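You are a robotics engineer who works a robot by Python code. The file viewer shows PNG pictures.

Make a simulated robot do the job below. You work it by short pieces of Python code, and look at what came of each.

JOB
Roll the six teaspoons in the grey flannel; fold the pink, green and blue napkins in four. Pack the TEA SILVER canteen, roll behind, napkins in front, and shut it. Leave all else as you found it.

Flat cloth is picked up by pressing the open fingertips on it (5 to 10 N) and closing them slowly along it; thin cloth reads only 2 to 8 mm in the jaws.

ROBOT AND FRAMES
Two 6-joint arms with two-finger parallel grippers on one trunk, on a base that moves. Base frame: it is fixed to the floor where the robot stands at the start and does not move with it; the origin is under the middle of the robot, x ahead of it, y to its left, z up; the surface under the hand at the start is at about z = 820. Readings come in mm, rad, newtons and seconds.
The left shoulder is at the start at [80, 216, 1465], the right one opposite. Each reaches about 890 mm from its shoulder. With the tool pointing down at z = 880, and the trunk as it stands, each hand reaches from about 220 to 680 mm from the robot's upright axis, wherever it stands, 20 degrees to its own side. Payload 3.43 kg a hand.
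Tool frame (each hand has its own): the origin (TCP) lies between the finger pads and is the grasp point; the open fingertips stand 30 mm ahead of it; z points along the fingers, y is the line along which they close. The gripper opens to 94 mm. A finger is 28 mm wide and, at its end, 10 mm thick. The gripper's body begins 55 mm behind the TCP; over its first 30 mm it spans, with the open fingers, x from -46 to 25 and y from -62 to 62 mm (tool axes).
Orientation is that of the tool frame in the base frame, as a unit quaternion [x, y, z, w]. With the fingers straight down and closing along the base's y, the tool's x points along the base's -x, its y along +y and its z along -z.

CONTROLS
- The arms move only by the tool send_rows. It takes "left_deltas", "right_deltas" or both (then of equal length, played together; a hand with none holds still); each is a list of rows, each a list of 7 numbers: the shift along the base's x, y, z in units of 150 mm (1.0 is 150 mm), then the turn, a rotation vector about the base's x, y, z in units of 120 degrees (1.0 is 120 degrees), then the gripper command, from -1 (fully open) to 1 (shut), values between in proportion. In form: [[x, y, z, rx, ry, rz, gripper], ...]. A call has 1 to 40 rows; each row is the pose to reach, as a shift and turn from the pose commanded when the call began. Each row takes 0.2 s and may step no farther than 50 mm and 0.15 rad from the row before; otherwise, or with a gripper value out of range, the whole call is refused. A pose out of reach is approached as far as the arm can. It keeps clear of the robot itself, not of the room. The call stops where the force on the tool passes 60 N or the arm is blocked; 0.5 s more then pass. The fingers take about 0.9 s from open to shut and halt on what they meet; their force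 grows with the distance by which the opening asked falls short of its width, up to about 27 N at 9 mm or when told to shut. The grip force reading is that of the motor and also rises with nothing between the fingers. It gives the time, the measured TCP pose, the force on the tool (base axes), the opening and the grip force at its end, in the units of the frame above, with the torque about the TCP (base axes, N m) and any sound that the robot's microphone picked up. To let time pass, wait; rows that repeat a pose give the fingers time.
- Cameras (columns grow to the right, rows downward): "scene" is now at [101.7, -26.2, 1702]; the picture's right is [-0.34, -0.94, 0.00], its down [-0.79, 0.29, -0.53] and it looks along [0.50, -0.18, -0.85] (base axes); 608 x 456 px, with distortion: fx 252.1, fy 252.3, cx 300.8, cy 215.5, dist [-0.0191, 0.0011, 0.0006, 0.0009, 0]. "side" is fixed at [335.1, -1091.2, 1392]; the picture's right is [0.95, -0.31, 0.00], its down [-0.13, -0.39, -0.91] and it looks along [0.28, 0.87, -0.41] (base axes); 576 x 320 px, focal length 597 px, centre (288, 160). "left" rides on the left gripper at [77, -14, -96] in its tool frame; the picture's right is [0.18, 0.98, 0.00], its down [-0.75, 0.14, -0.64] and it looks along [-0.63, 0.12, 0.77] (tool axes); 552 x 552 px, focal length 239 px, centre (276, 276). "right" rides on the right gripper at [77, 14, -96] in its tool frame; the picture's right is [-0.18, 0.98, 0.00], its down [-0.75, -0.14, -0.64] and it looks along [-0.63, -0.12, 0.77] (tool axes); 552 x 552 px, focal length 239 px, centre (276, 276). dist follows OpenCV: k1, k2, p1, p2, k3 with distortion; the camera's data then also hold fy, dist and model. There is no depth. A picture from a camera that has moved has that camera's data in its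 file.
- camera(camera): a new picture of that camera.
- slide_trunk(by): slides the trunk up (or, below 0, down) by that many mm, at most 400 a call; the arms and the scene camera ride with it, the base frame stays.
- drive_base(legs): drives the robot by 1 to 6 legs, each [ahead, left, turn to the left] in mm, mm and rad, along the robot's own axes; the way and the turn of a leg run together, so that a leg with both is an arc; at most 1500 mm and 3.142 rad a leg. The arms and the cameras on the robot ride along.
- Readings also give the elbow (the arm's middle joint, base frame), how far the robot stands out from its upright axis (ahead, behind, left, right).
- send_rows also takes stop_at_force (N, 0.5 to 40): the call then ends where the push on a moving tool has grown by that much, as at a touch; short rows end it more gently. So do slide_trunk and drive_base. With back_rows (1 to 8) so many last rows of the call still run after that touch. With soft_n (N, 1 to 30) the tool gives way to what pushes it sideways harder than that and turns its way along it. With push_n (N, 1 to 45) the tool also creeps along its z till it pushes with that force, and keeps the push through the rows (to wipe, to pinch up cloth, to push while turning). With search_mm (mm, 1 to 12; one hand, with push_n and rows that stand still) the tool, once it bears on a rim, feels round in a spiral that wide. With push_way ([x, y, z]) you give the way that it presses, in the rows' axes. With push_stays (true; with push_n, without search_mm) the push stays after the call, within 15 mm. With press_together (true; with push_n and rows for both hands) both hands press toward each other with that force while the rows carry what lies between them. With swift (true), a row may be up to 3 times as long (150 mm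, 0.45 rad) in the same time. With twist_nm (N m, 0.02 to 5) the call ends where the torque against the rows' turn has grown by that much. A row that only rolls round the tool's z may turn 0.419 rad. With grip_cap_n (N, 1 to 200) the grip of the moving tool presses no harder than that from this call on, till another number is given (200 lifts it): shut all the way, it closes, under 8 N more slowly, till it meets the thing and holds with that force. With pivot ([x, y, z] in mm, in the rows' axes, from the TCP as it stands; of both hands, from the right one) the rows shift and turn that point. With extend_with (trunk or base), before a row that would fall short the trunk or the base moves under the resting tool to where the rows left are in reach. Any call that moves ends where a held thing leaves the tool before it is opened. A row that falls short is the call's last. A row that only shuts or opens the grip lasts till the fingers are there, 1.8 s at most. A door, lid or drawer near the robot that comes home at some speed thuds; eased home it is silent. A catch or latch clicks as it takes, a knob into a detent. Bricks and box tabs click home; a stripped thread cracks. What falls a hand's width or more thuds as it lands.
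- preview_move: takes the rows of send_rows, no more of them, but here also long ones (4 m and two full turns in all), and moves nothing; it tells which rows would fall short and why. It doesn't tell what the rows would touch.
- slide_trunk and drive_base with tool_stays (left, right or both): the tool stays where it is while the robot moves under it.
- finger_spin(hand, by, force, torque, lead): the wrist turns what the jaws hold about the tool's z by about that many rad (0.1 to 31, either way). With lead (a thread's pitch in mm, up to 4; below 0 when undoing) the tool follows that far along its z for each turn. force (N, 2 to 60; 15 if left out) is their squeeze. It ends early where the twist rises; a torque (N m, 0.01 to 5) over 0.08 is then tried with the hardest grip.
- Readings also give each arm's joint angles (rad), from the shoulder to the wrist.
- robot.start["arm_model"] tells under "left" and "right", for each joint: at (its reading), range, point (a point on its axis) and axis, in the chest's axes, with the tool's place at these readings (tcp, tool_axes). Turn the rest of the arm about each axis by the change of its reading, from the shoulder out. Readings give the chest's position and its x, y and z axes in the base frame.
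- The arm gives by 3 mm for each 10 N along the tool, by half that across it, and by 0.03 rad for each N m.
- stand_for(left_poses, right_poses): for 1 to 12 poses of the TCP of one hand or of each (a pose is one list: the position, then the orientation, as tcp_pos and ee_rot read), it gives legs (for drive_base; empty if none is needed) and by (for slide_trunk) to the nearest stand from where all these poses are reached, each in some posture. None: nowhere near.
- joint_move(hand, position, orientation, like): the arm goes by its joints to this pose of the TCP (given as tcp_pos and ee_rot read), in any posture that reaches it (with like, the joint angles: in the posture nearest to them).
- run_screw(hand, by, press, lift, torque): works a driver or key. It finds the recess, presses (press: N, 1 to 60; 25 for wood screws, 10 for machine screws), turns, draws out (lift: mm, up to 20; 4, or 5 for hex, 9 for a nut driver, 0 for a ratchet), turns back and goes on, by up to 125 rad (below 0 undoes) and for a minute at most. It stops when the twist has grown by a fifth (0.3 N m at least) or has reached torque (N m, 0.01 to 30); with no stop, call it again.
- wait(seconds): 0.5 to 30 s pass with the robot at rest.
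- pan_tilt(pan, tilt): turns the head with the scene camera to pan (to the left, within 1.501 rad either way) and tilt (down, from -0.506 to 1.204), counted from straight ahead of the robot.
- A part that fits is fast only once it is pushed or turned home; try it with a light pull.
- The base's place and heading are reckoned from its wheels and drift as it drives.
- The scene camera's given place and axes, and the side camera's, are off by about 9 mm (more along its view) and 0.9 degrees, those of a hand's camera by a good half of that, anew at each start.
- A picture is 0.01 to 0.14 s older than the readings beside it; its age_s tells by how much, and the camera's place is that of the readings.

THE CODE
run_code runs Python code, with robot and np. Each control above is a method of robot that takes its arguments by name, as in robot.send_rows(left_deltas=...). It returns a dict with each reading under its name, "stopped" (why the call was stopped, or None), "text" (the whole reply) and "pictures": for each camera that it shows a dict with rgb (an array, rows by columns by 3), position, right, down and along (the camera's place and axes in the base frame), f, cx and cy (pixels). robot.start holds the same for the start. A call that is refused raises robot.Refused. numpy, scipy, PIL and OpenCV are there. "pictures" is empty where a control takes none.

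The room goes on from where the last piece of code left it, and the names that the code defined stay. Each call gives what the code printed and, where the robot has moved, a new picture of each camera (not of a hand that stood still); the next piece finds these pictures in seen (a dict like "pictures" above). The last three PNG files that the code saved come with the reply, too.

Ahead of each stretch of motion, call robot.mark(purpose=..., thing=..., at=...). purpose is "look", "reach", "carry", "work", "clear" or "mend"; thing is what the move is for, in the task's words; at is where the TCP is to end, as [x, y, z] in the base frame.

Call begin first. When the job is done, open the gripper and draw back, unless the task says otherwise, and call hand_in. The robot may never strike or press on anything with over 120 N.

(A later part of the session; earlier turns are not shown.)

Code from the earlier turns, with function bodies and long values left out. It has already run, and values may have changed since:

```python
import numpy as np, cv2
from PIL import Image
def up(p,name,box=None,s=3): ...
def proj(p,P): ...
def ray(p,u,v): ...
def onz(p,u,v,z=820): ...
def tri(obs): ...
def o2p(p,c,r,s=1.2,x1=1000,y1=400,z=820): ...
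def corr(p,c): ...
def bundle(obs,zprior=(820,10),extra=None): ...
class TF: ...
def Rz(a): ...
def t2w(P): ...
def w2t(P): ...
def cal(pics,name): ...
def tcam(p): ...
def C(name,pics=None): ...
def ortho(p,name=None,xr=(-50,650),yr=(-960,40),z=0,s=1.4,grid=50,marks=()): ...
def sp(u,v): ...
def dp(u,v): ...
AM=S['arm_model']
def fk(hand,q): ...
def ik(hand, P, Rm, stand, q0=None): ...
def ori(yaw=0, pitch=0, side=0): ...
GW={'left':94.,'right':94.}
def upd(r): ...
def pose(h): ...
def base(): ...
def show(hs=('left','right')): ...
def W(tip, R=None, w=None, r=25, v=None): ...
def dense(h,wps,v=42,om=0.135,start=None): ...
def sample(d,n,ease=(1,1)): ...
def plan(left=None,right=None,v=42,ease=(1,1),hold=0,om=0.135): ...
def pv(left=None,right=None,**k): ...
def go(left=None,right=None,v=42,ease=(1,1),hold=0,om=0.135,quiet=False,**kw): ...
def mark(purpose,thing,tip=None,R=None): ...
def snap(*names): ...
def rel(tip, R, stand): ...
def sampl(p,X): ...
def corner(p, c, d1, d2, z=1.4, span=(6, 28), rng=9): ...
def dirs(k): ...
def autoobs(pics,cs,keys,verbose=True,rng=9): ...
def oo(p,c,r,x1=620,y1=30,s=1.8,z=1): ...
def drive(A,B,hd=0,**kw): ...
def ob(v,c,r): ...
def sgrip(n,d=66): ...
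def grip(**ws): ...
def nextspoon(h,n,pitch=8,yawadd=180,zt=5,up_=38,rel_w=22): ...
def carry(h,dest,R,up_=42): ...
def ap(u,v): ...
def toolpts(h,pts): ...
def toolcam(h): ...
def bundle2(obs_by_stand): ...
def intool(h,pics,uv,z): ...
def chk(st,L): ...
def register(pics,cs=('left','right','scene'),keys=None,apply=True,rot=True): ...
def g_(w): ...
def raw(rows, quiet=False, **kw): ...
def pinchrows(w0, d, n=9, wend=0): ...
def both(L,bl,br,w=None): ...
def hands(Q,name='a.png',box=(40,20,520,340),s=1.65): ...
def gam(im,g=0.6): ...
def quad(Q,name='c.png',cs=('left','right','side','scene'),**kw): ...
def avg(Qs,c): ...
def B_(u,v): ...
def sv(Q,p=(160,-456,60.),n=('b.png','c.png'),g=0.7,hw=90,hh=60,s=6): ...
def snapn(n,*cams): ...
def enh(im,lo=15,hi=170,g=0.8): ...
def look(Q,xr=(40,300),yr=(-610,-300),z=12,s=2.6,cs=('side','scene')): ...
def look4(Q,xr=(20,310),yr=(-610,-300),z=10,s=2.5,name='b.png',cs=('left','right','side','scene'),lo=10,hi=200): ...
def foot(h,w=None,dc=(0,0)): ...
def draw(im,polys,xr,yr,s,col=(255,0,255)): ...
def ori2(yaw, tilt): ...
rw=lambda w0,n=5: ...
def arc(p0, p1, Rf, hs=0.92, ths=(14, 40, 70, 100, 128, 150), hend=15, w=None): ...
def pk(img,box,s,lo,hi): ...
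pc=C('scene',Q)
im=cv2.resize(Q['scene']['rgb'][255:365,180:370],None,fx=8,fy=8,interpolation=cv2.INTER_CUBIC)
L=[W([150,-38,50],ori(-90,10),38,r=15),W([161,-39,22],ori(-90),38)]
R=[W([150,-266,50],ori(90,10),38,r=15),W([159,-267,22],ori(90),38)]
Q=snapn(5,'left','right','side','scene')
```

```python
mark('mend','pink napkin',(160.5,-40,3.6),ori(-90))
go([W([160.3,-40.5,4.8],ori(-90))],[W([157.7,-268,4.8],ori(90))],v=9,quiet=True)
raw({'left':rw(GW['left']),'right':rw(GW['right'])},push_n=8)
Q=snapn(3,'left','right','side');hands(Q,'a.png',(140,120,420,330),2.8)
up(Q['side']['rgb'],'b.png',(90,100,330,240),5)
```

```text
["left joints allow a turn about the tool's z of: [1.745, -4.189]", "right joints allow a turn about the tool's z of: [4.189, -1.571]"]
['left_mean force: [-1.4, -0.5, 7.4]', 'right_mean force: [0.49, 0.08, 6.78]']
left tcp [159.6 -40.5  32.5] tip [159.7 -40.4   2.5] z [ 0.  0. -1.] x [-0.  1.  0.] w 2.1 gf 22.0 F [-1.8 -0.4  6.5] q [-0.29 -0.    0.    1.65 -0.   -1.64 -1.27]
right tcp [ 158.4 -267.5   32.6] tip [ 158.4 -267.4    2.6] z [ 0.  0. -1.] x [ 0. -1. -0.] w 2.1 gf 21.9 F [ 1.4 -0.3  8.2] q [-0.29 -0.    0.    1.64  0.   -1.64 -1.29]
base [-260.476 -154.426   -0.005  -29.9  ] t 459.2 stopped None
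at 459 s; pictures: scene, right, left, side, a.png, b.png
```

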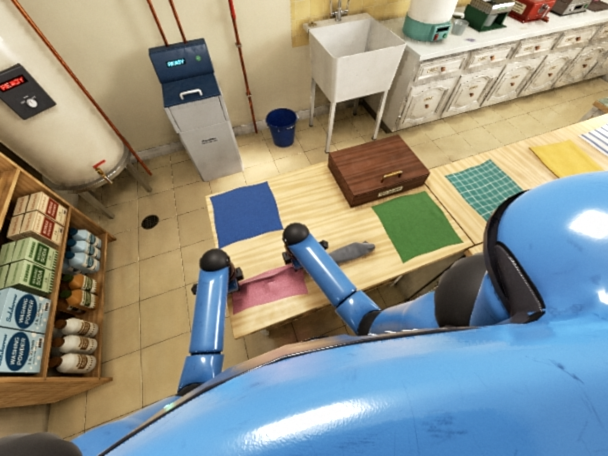

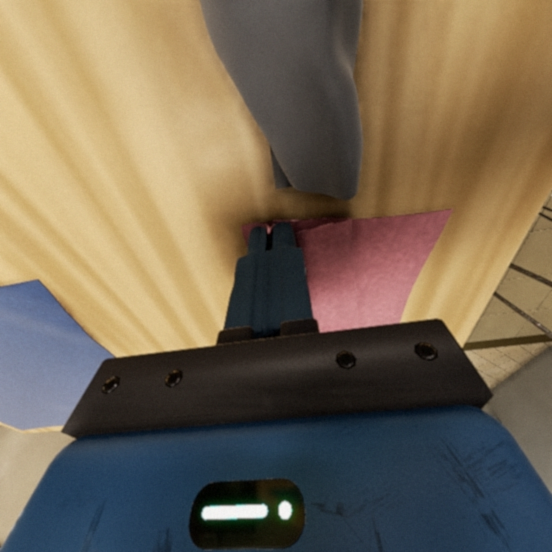

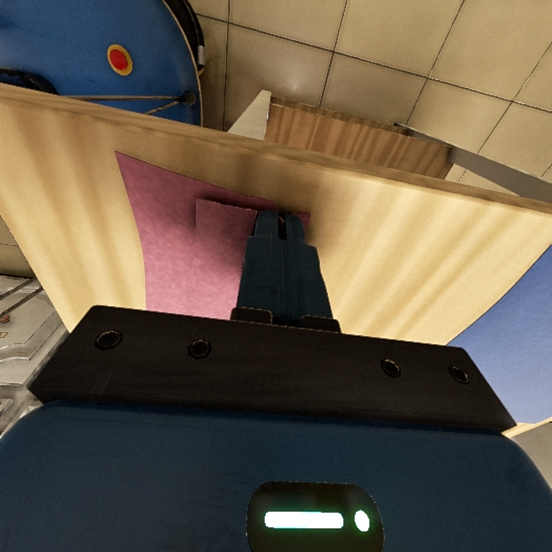

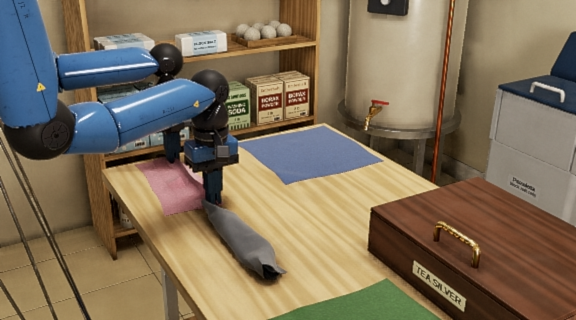

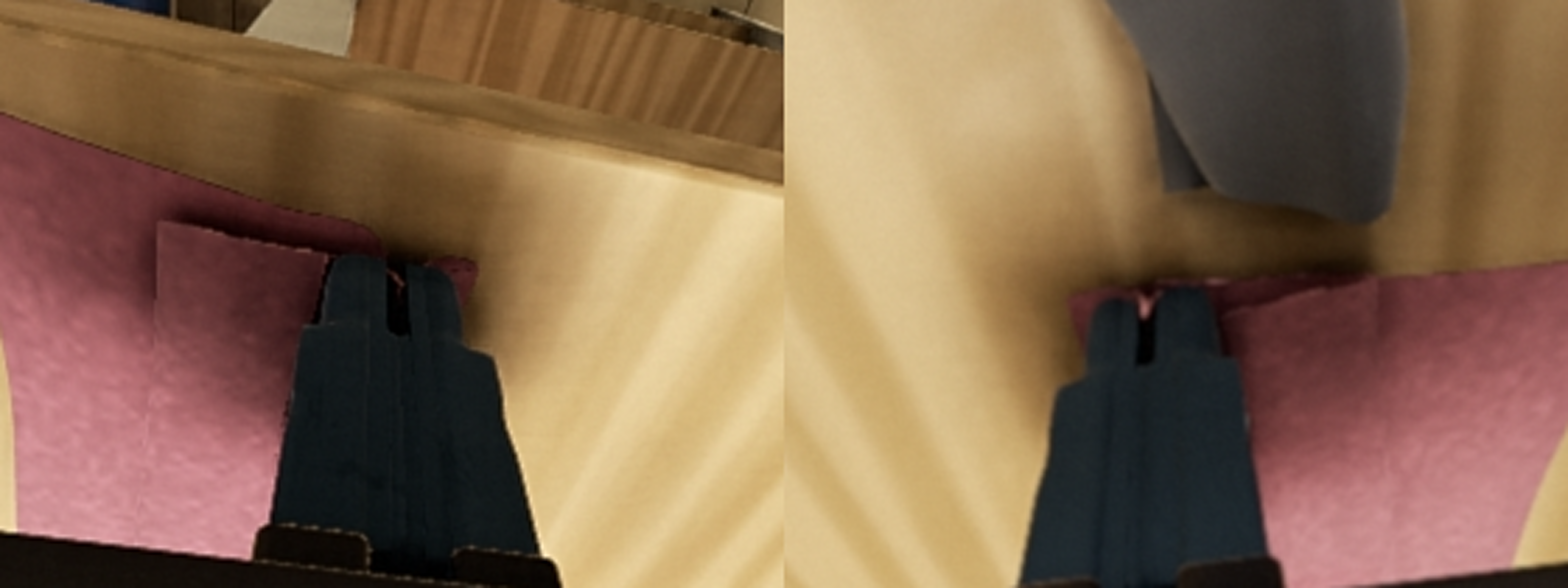

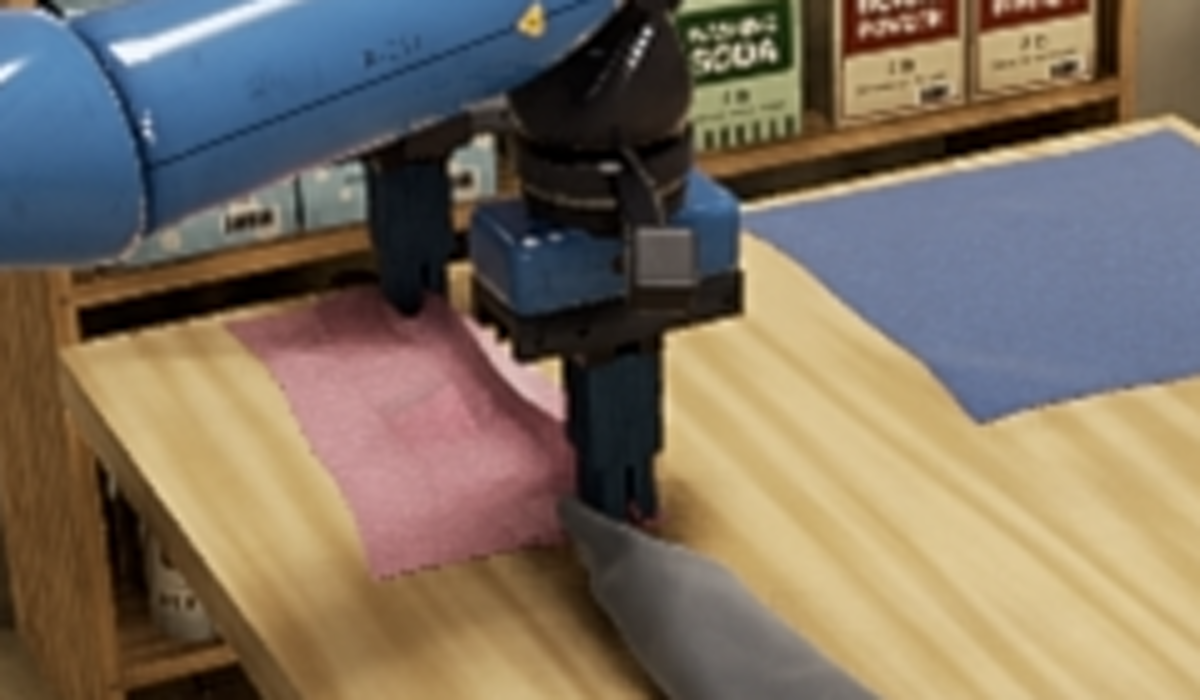

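```python
mark('mend','pink napkin',(160,-40,108),ori(-90,6))
L=[W([160,-39.5,112],ori(-90,6))];R=[W([160,-268.5,112],ori(90,6))]
go(L,R,v=28)
Q=snapn(3,'left','right','side','scene');hands(Q,'a.png',(140,100,420,330),2.8)
up(Q['side']['rgb'],'b.png',(90,100,330,240),5)
up(Q['scene']['rgb'],'c.png',(190,220,350,340),6)
```

```text
["left joints allow a turn about the tool's z of: [1.745, -4.189]", "right joints allow a turn about the tool's z of: [4.189, -1.571]"]
left tcp [157.8 -39.1 139.8] tip [160.9 -39.  110. ] z [ 0.1   0.   -0.99] x [-0.  1.  0.] w 2.1 gf 21.4 F [-0.5 -1.3 -0.8] q [-0.31 -0.03  0.    2.01 -0.04 -1.88 -1.27]
right tcp [ 156.1 -268.9  139.2] tip [ 159.1 -269.   109.3] z [ 0.1 -0.  -1. ] x [-0. -1.  0.] w 2.1 gf 22.2 F [ 2.3 -0.6 -1.5] q [-0.31 -0.03  0.    2.01 -0.03 -1.88 -1.28]
base [-260.378 -154.447   -0.005  -29.8  ] t 460.7 stopped None
at 461 s; pictures: scene, right, left, side, a.png, b.png, c.png
```

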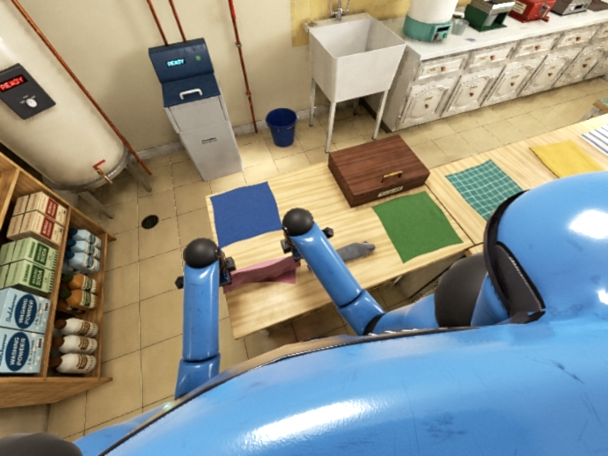

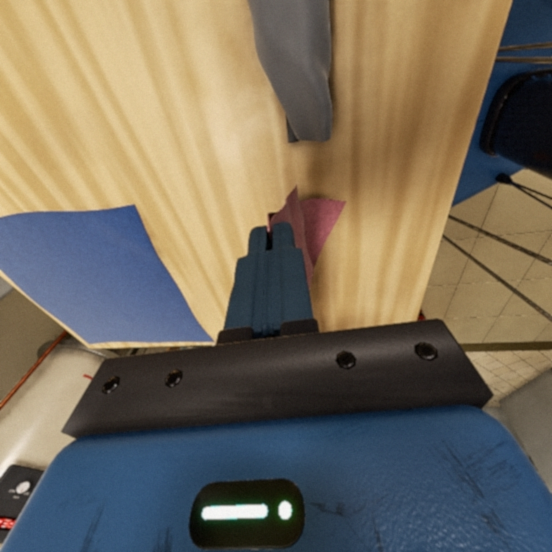

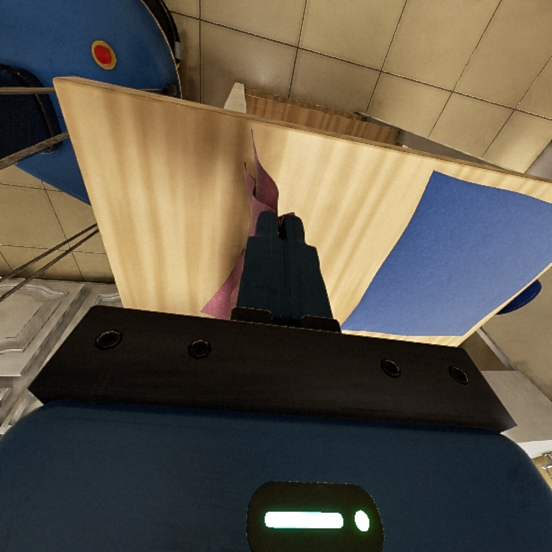

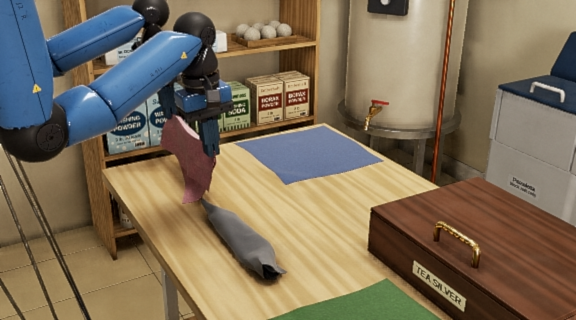

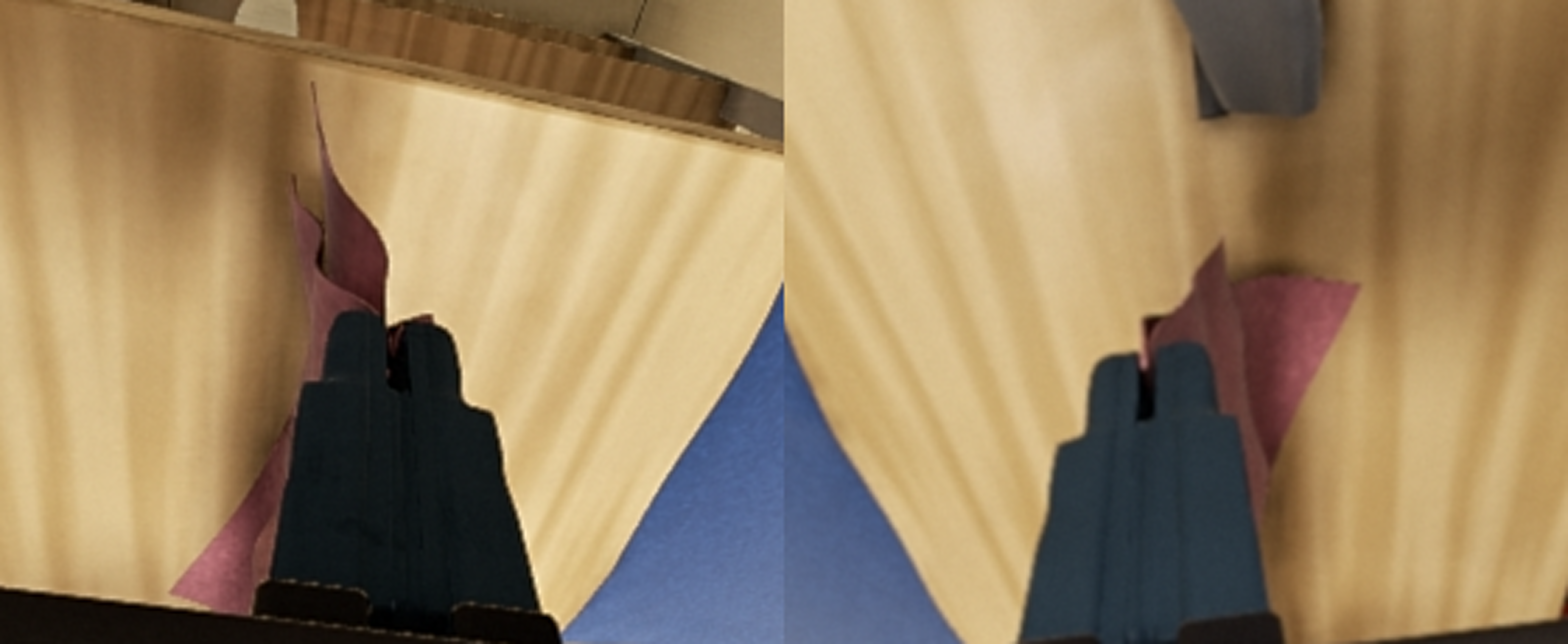

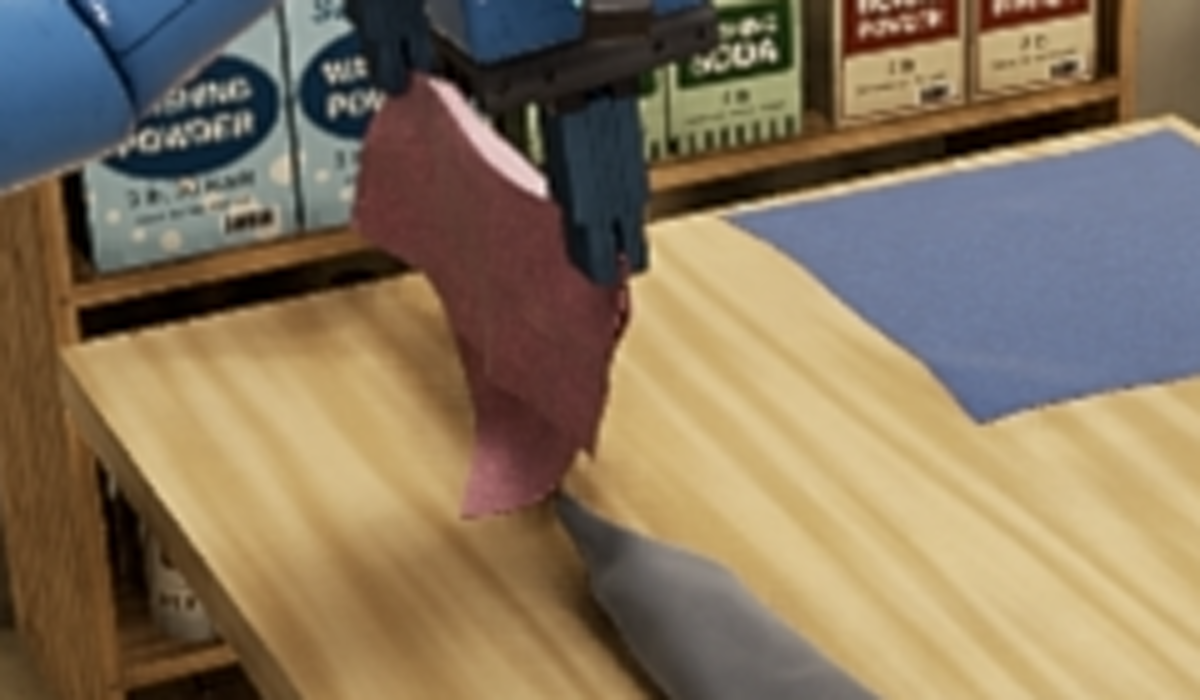

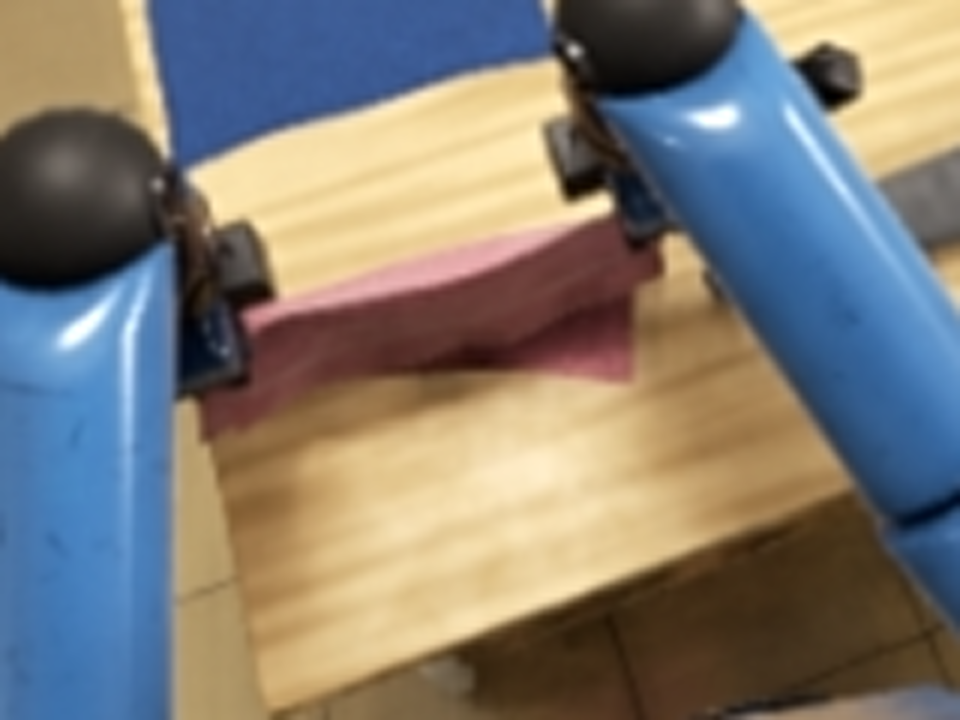

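```python
Q=snapn(10,'left','right','side','scene')
Image.fromarray(np.hstack([pk(Q['left']['rgb'],(215,120,315,240),7,10,190),pk(Q['right']['rgb'],(250,150,360,270),7,10,190)])).save('a.png')
Image.fromarray(pk(Q['side']['rgb'],(150,105,230,210),10,20,170)).save('b.png')
pr=C('right',Q);pl=C('left',Q);ps=C('side',Q);pc=C('scene',Q)
print('R top',tri([(pr,140+(1222-784)/2.8,100+240/2.8),(ps,90+592/5,100+458/5)]))
print('R low',tri([(pr,140+(1360-784)/2.8,100+284/2.8),(ps,90+462/5,100+518/5)]))
print('L low',tri([(pl,140+313/2.8,100+82/2.8),(ps,90+353/5,100+228/5)]))
print('L top',onz(pl,140+293/2.8,100+175/2.8,60),onz(pl,140+293/2.8,100+175/2.8,40),onz(pl,140+293/2.8,100+175/2.8,25))
```

```text
R top (array([ 145.091, -275.233,   35.368]), [array([1.5, 0.5]), array([0.7, 0. ])])
R low (array([ 102.094, -240.989,    3.796]), [array([0.9, 0.5]), array([0.5, 0.1])])
L low (array([144.308,  -0.263,  31.596]), [array([-0.2, -0.1]), array([ 0.1, -0. ])])
L top [140.878 -15.677  60.   ] [141.526 -21.235  40.   ] [142.012 -25.403  25.   ]
at 461 s; pictures: a.png, b.png
```

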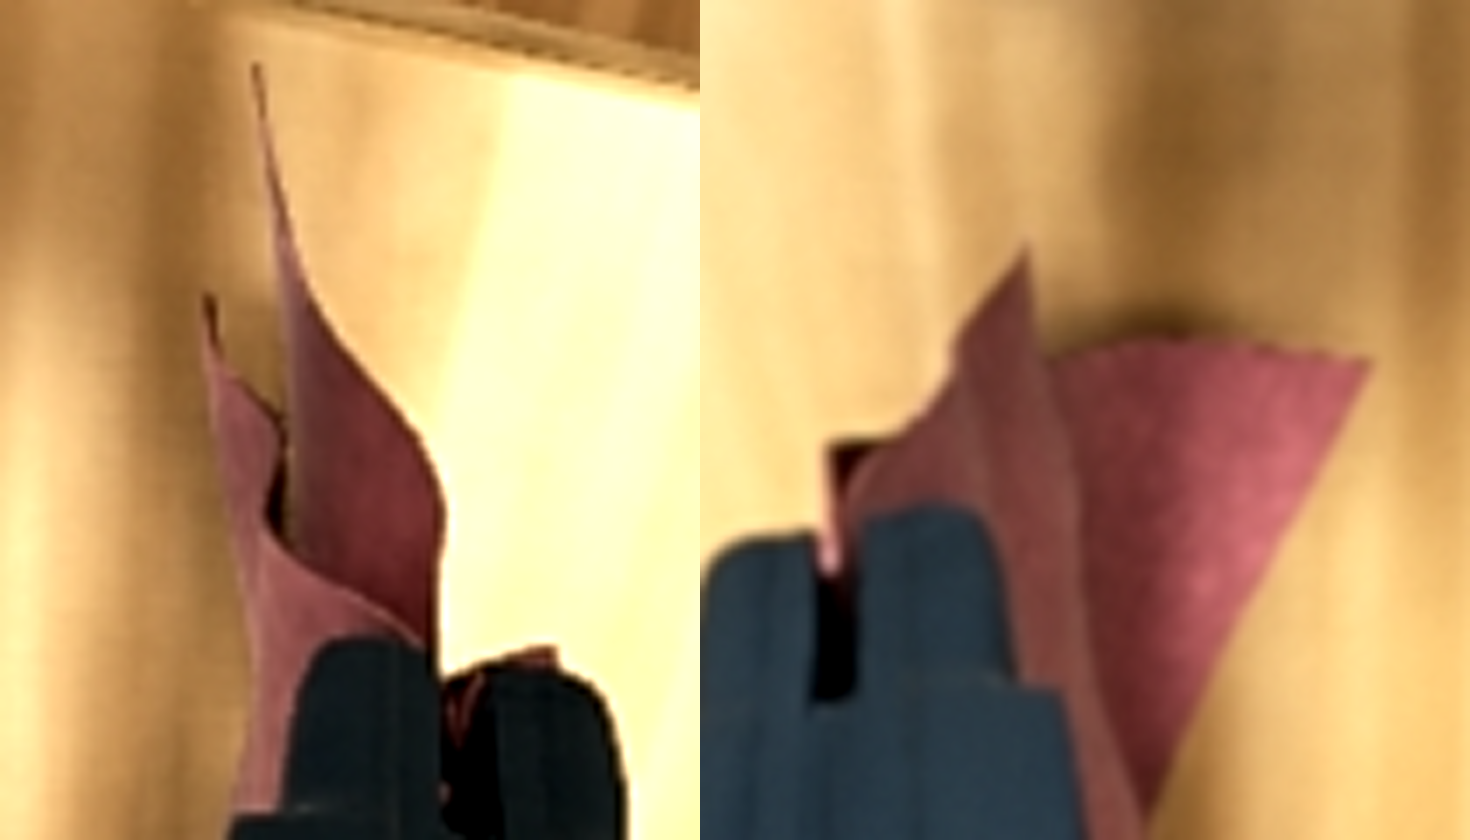

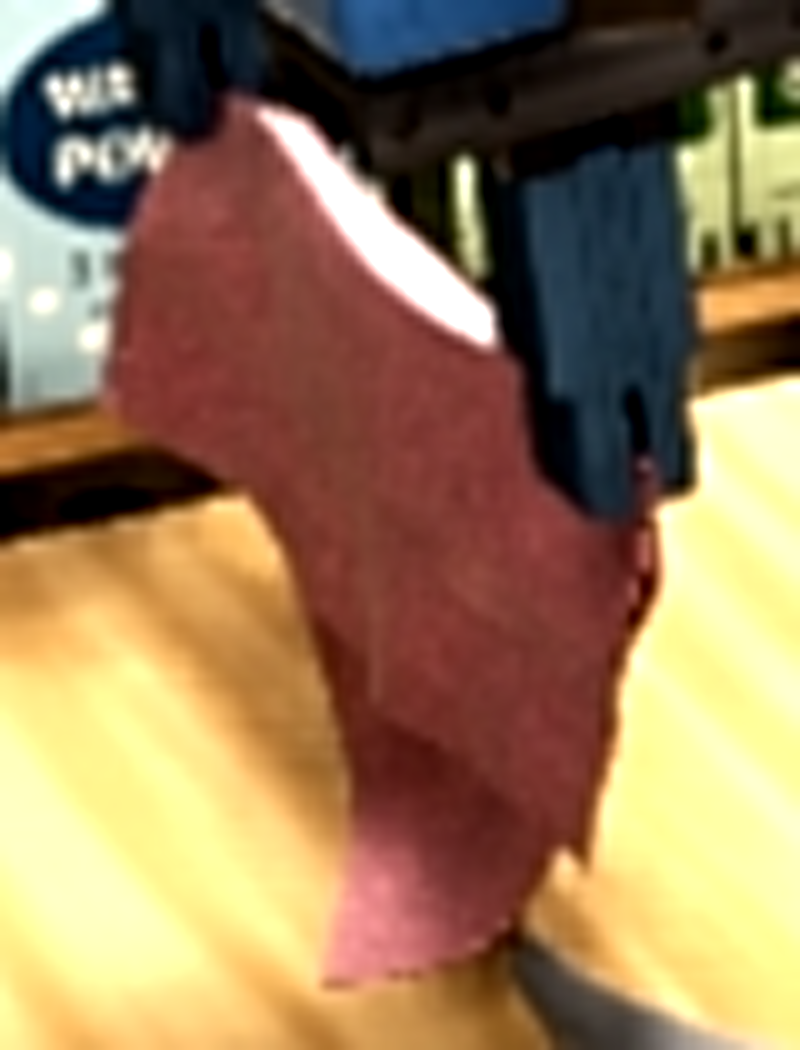

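```python
mark('mend','pink napkin',(172,-16,82),ori(-106))
L=[W([172,-17,83],ori(-106,4))];R=[W([109,-237,83],ori(74,4))]
print(pv(L,R)['text'][:100])
go(L,R,v=14)
Q=snapn(3,'left','right','side','scene');hands(Q,'a.png',(140,80,420,310),2.8)
up(gam(Q['side']['rgb'],.8),'b.png',(90,100,330,240),5)
up(Q['scene']['rgb'],'c.png',(190,220,350,340),6)
```

```text
4 rows: every row is in reach
every row is in reach
["left joints allow a turn about the tool's z of: [1.222, -4.538]", "right joints allow a turn about the tool's z of: [3.84, -2.094]"]
left tcp [169.5 -17.  112.3] tip [171.6 -17.   82.4] z [ 0.07  0.   -1.  ] x [0.28 0.96 0.02] w 2.1 gf 21.2 F [-1.3 -1.7 -0.5] q [-0.23 -0.02  0.    1.91 -0.02 -1.82 -1.62]
right tcp [ 106.4 -237.1  112.9] tip [ 108.6 -237.2   83. ] z [ 0.07 -0.01 -1.  ] x [-0.27 -0.96 -0.02] w 2.1 gf 22.2 F [1.4 0.8 0.1] q [-0.46 -0.13  0.    2.03 -0.04 -1.83 -0.85]
base [-260.378 -154.447   -0.005  -29.8  ] t 463.2 stopped None
at 463 s; pictures: scene, right, left, side, a.png, b.png, c.png
```

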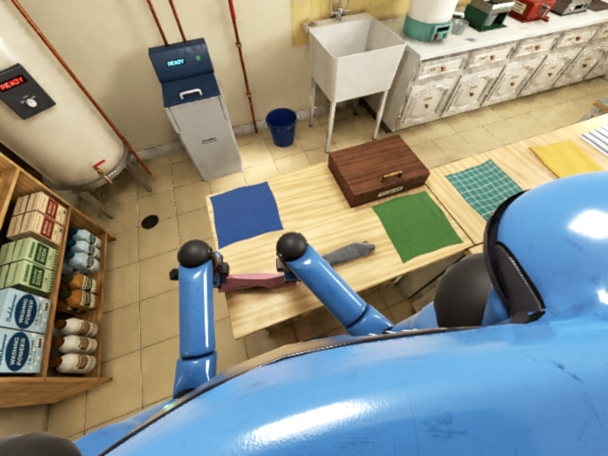

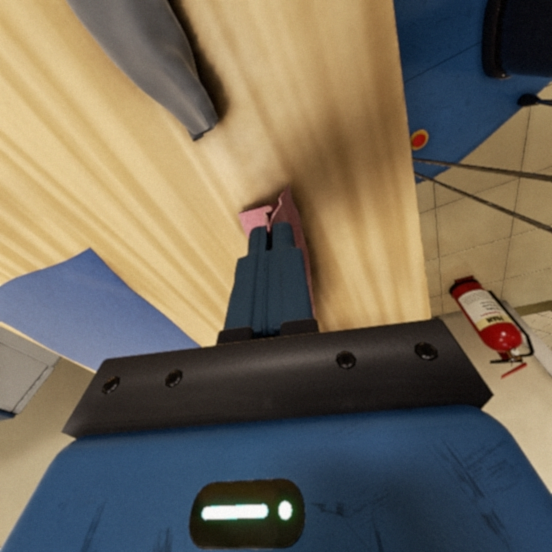

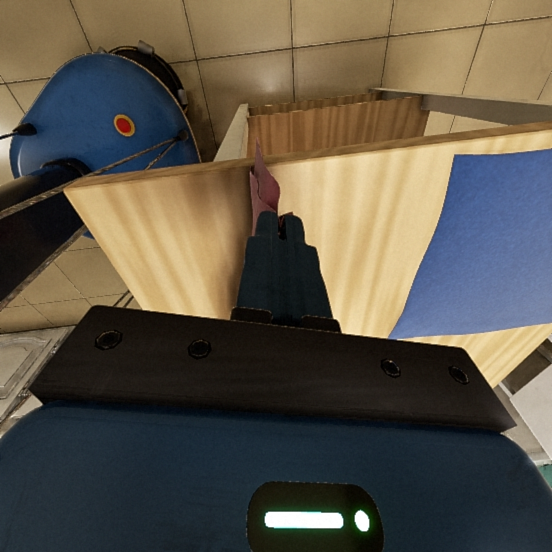

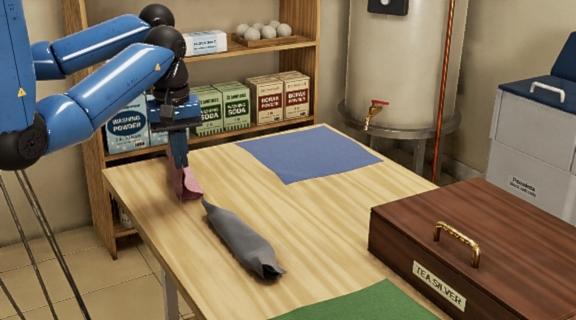

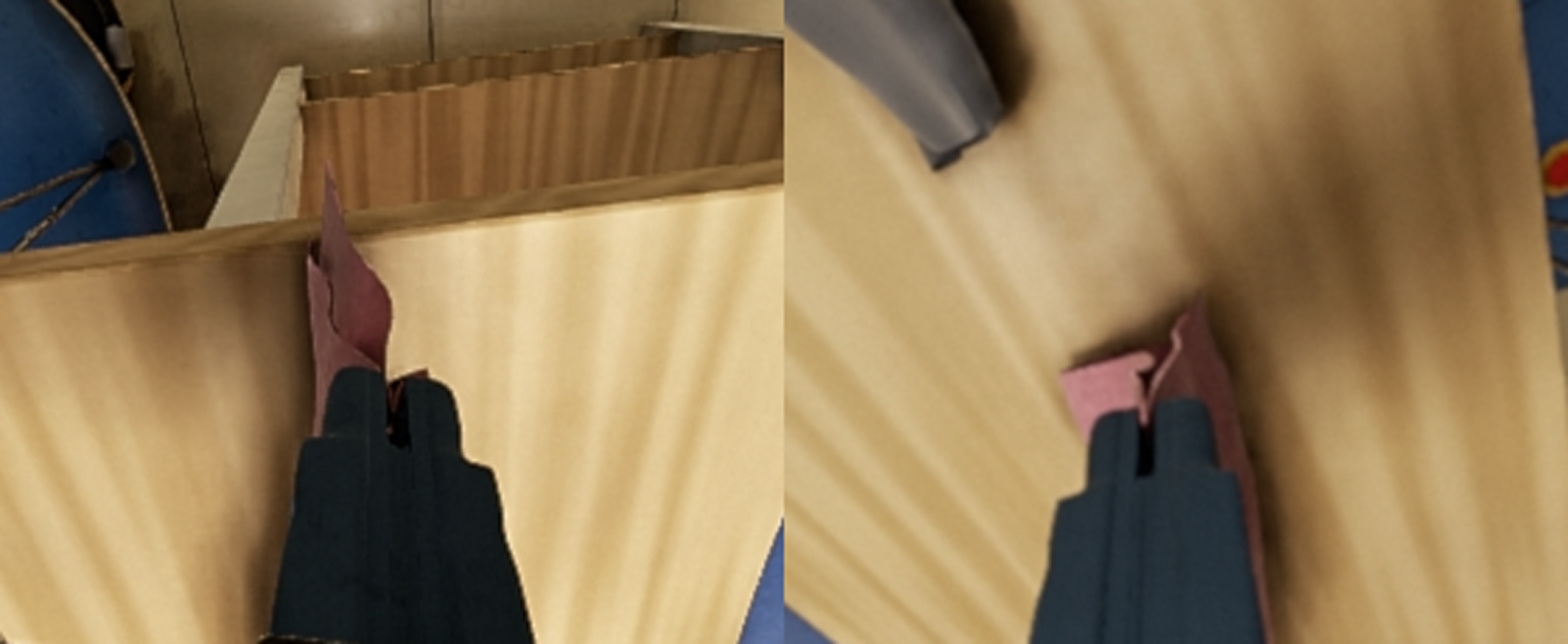

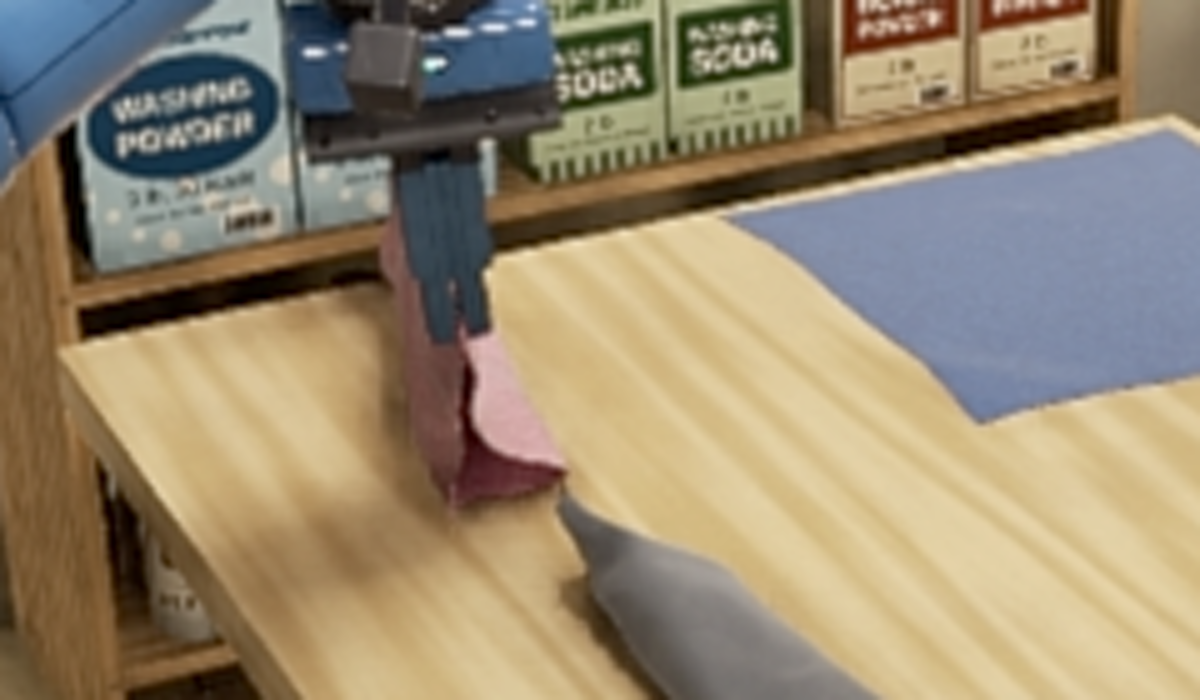

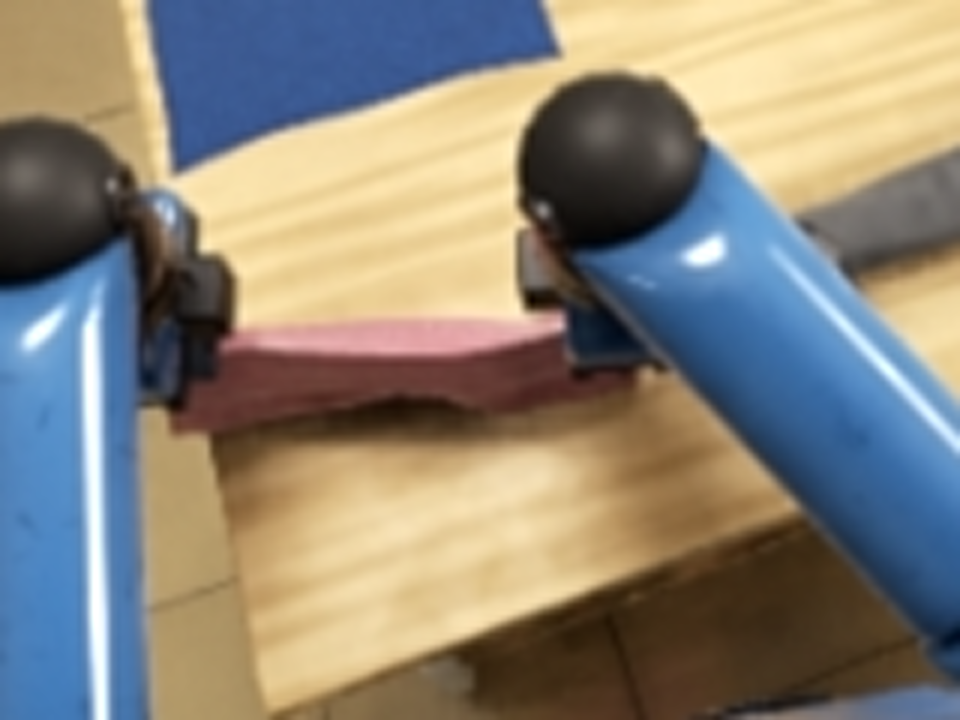

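```python
mark('mend','pink napkin',(248,-42,14),ori(-106))
L=[W([186,-22,74],ori(-106,2),r=8),W([220,-33,48],ori(-106),r=14),W([246,-42,14],ori(-106))]
R=[W([123,-242,74],ori(74,2),r=8),W([157,-253,48],ori(74),r=14),W([183,-262,14],ori(74))]
go(L,R,v=14)
Q=snapn(4,'left','right','side','scene');hands(Q,'a.png',(90,100,470,330),2.1)
up(gam(Q['side']['rgb'],.8),'b.png',(90,100,330,240),5)
look4(Q,(60,330),(-320,30),3,2.2,'c.png',lo=20,hi=240)
```

```text
["left joints allow a turn about the tool's z of: [1.396, -4.538]", "right joints allow a turn about the tool's z of: [4.014, -1.92]"]
left tcp [246.  -42.1  43.6] tip [246.  -42.1  13.6] z [ 0. -0. -1.] x [ 0.27  0.96 -0.  ] w 2.1 gf 21.6 F [-1.7 -0.6 -0.5] q [-0.24  0.23  0.    1.39  0.   -1.62 -1.6 ]
right tcp [ 183.6 -261.7   44.5] tip [ 183.6 -261.6   14.5] z [ 0.  0. -1.] x [-0.28 -0.96 -0.  ] w 2.1 gf 21.8 F [-0.1 -1.2 -0.1] q [-0.29  0.06  0.    1.61  0.   -1.66 -1.  ]
base [-260.378 -154.447   -0.007  -29.8  ] t 465.6 stopped None
at 466 s; pictures: scene, right, left, side, a.png, b.png, c.png
```

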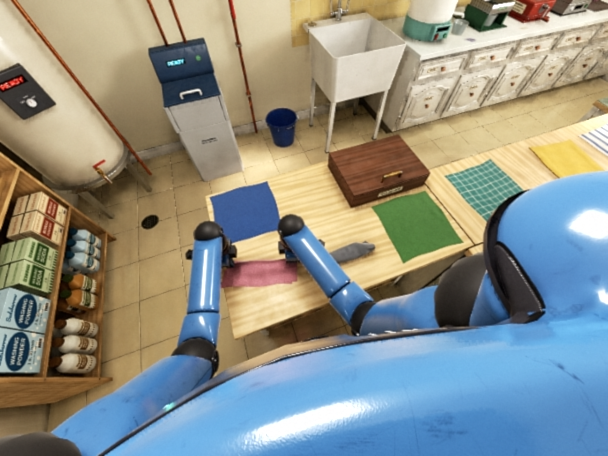

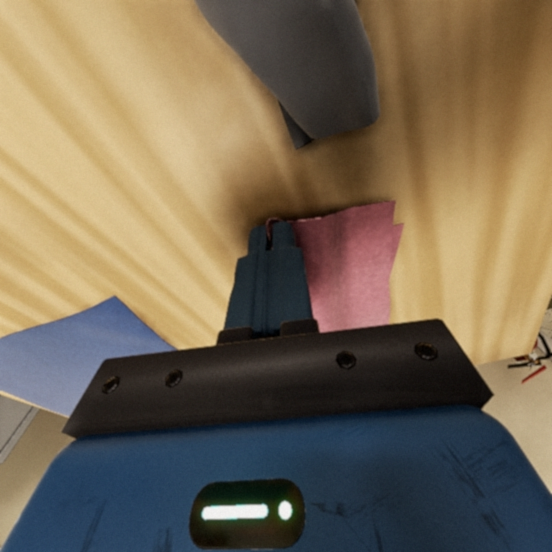

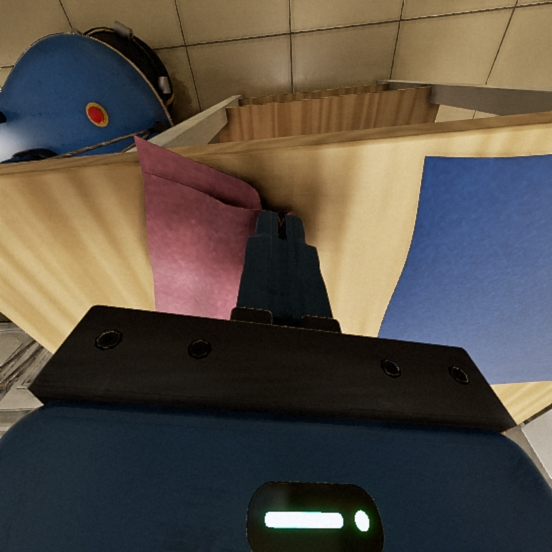

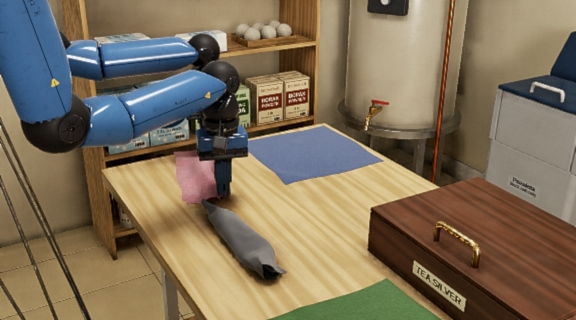

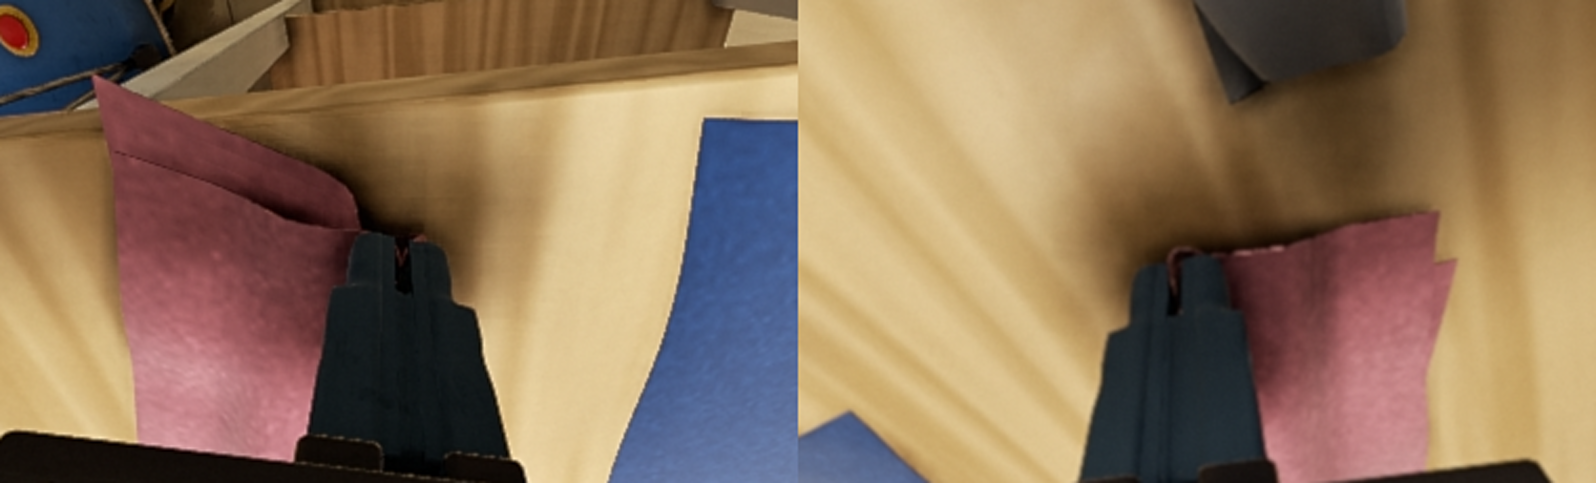

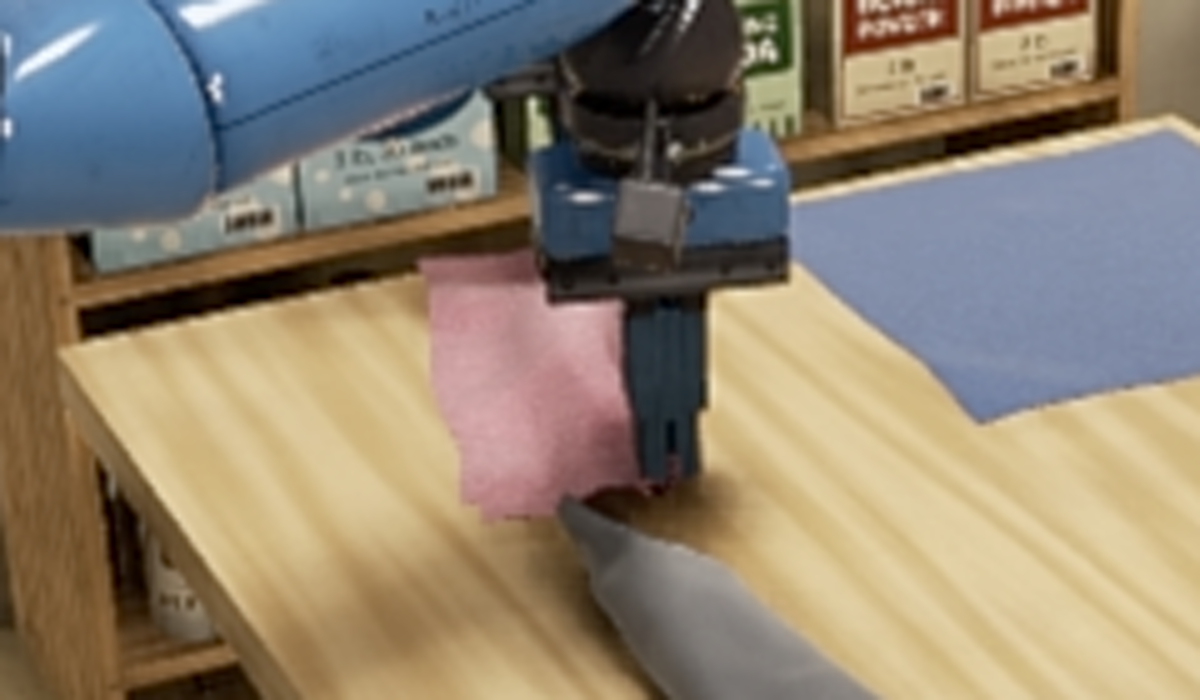

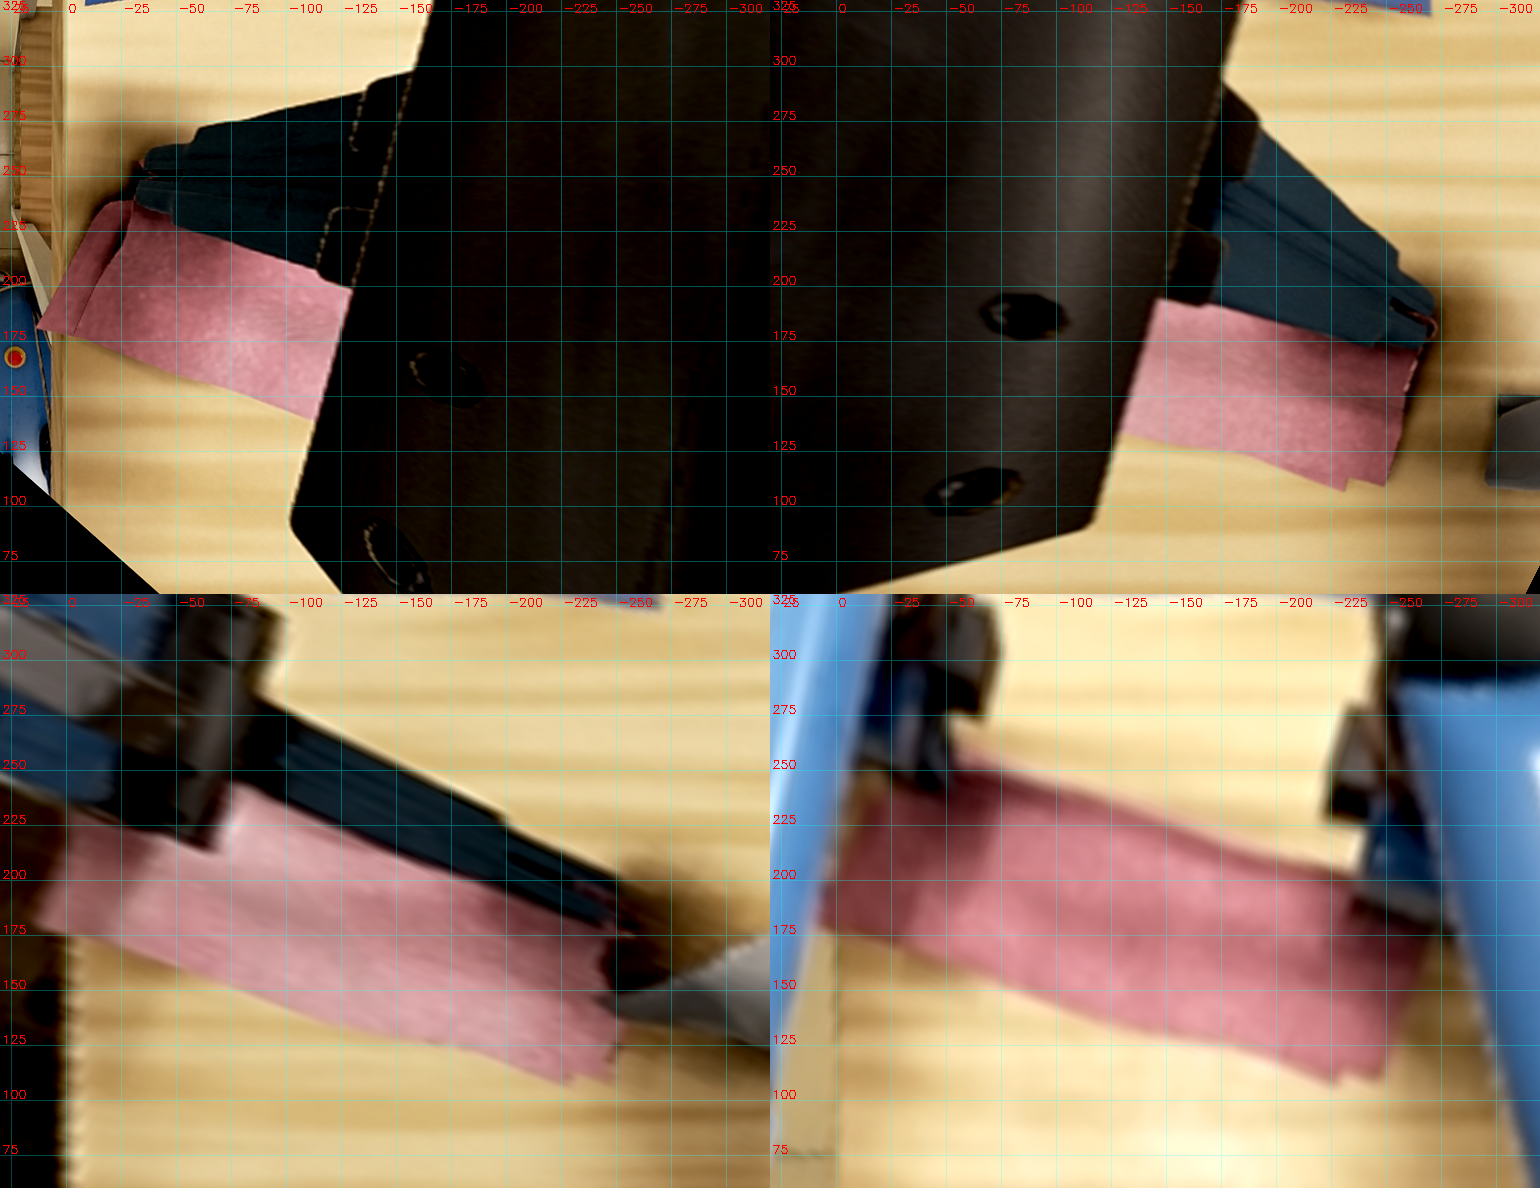

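```python
mark('mend','pink napkin',(266,-48,3),ori(-106))
u=np.array([np.cos(np.radians(16)),-np.sin(np.radians(16))])
go([W([251,-43.5,3.4],ori(-106))],[W([188,-263,4],ori(74))],v=8,quiet=True)
rows=[(0,0,0,0)]+[(*(u*w/2*0.85),0,w) for w in (12,18,24,30,36,40,40,40)]
raw({'left':rows},push_n=4)
Q=snapn(3,'left','side');hands(Q,'a.png',(90,100,470,330),3)
up(gam(Q['side']['rgb'],.8),'b.png',(90,100,330,240),5)
```

```text
["left joints allow a turn about the tool's z of: [1.396, -4.538]", "right joints allow a turn about the tool's z of: [4.014, -1.92]"]
['left_mean force: [-0.93, -0.59, 3.34]', 'right_mean force: [0.31, 0.69, 1.24]']
left tcp [267.1 -48.2  33.2] tip [266.9 -48.2   3.2] z [-0. -0. -1.] x [ 0.28  0.96 -0.  ] w 39.8 gf 0.7 F [-1.1 -0.3  3.3] q [-0.24  0.3   0.    1.25  0.   -1.56 -1.61]
base [-260.476 -154.426   -0.005  -29.8  ] t 468.8 stopped None
at 469 s; pictures: scene, right, left, side, a.png, b.png
```

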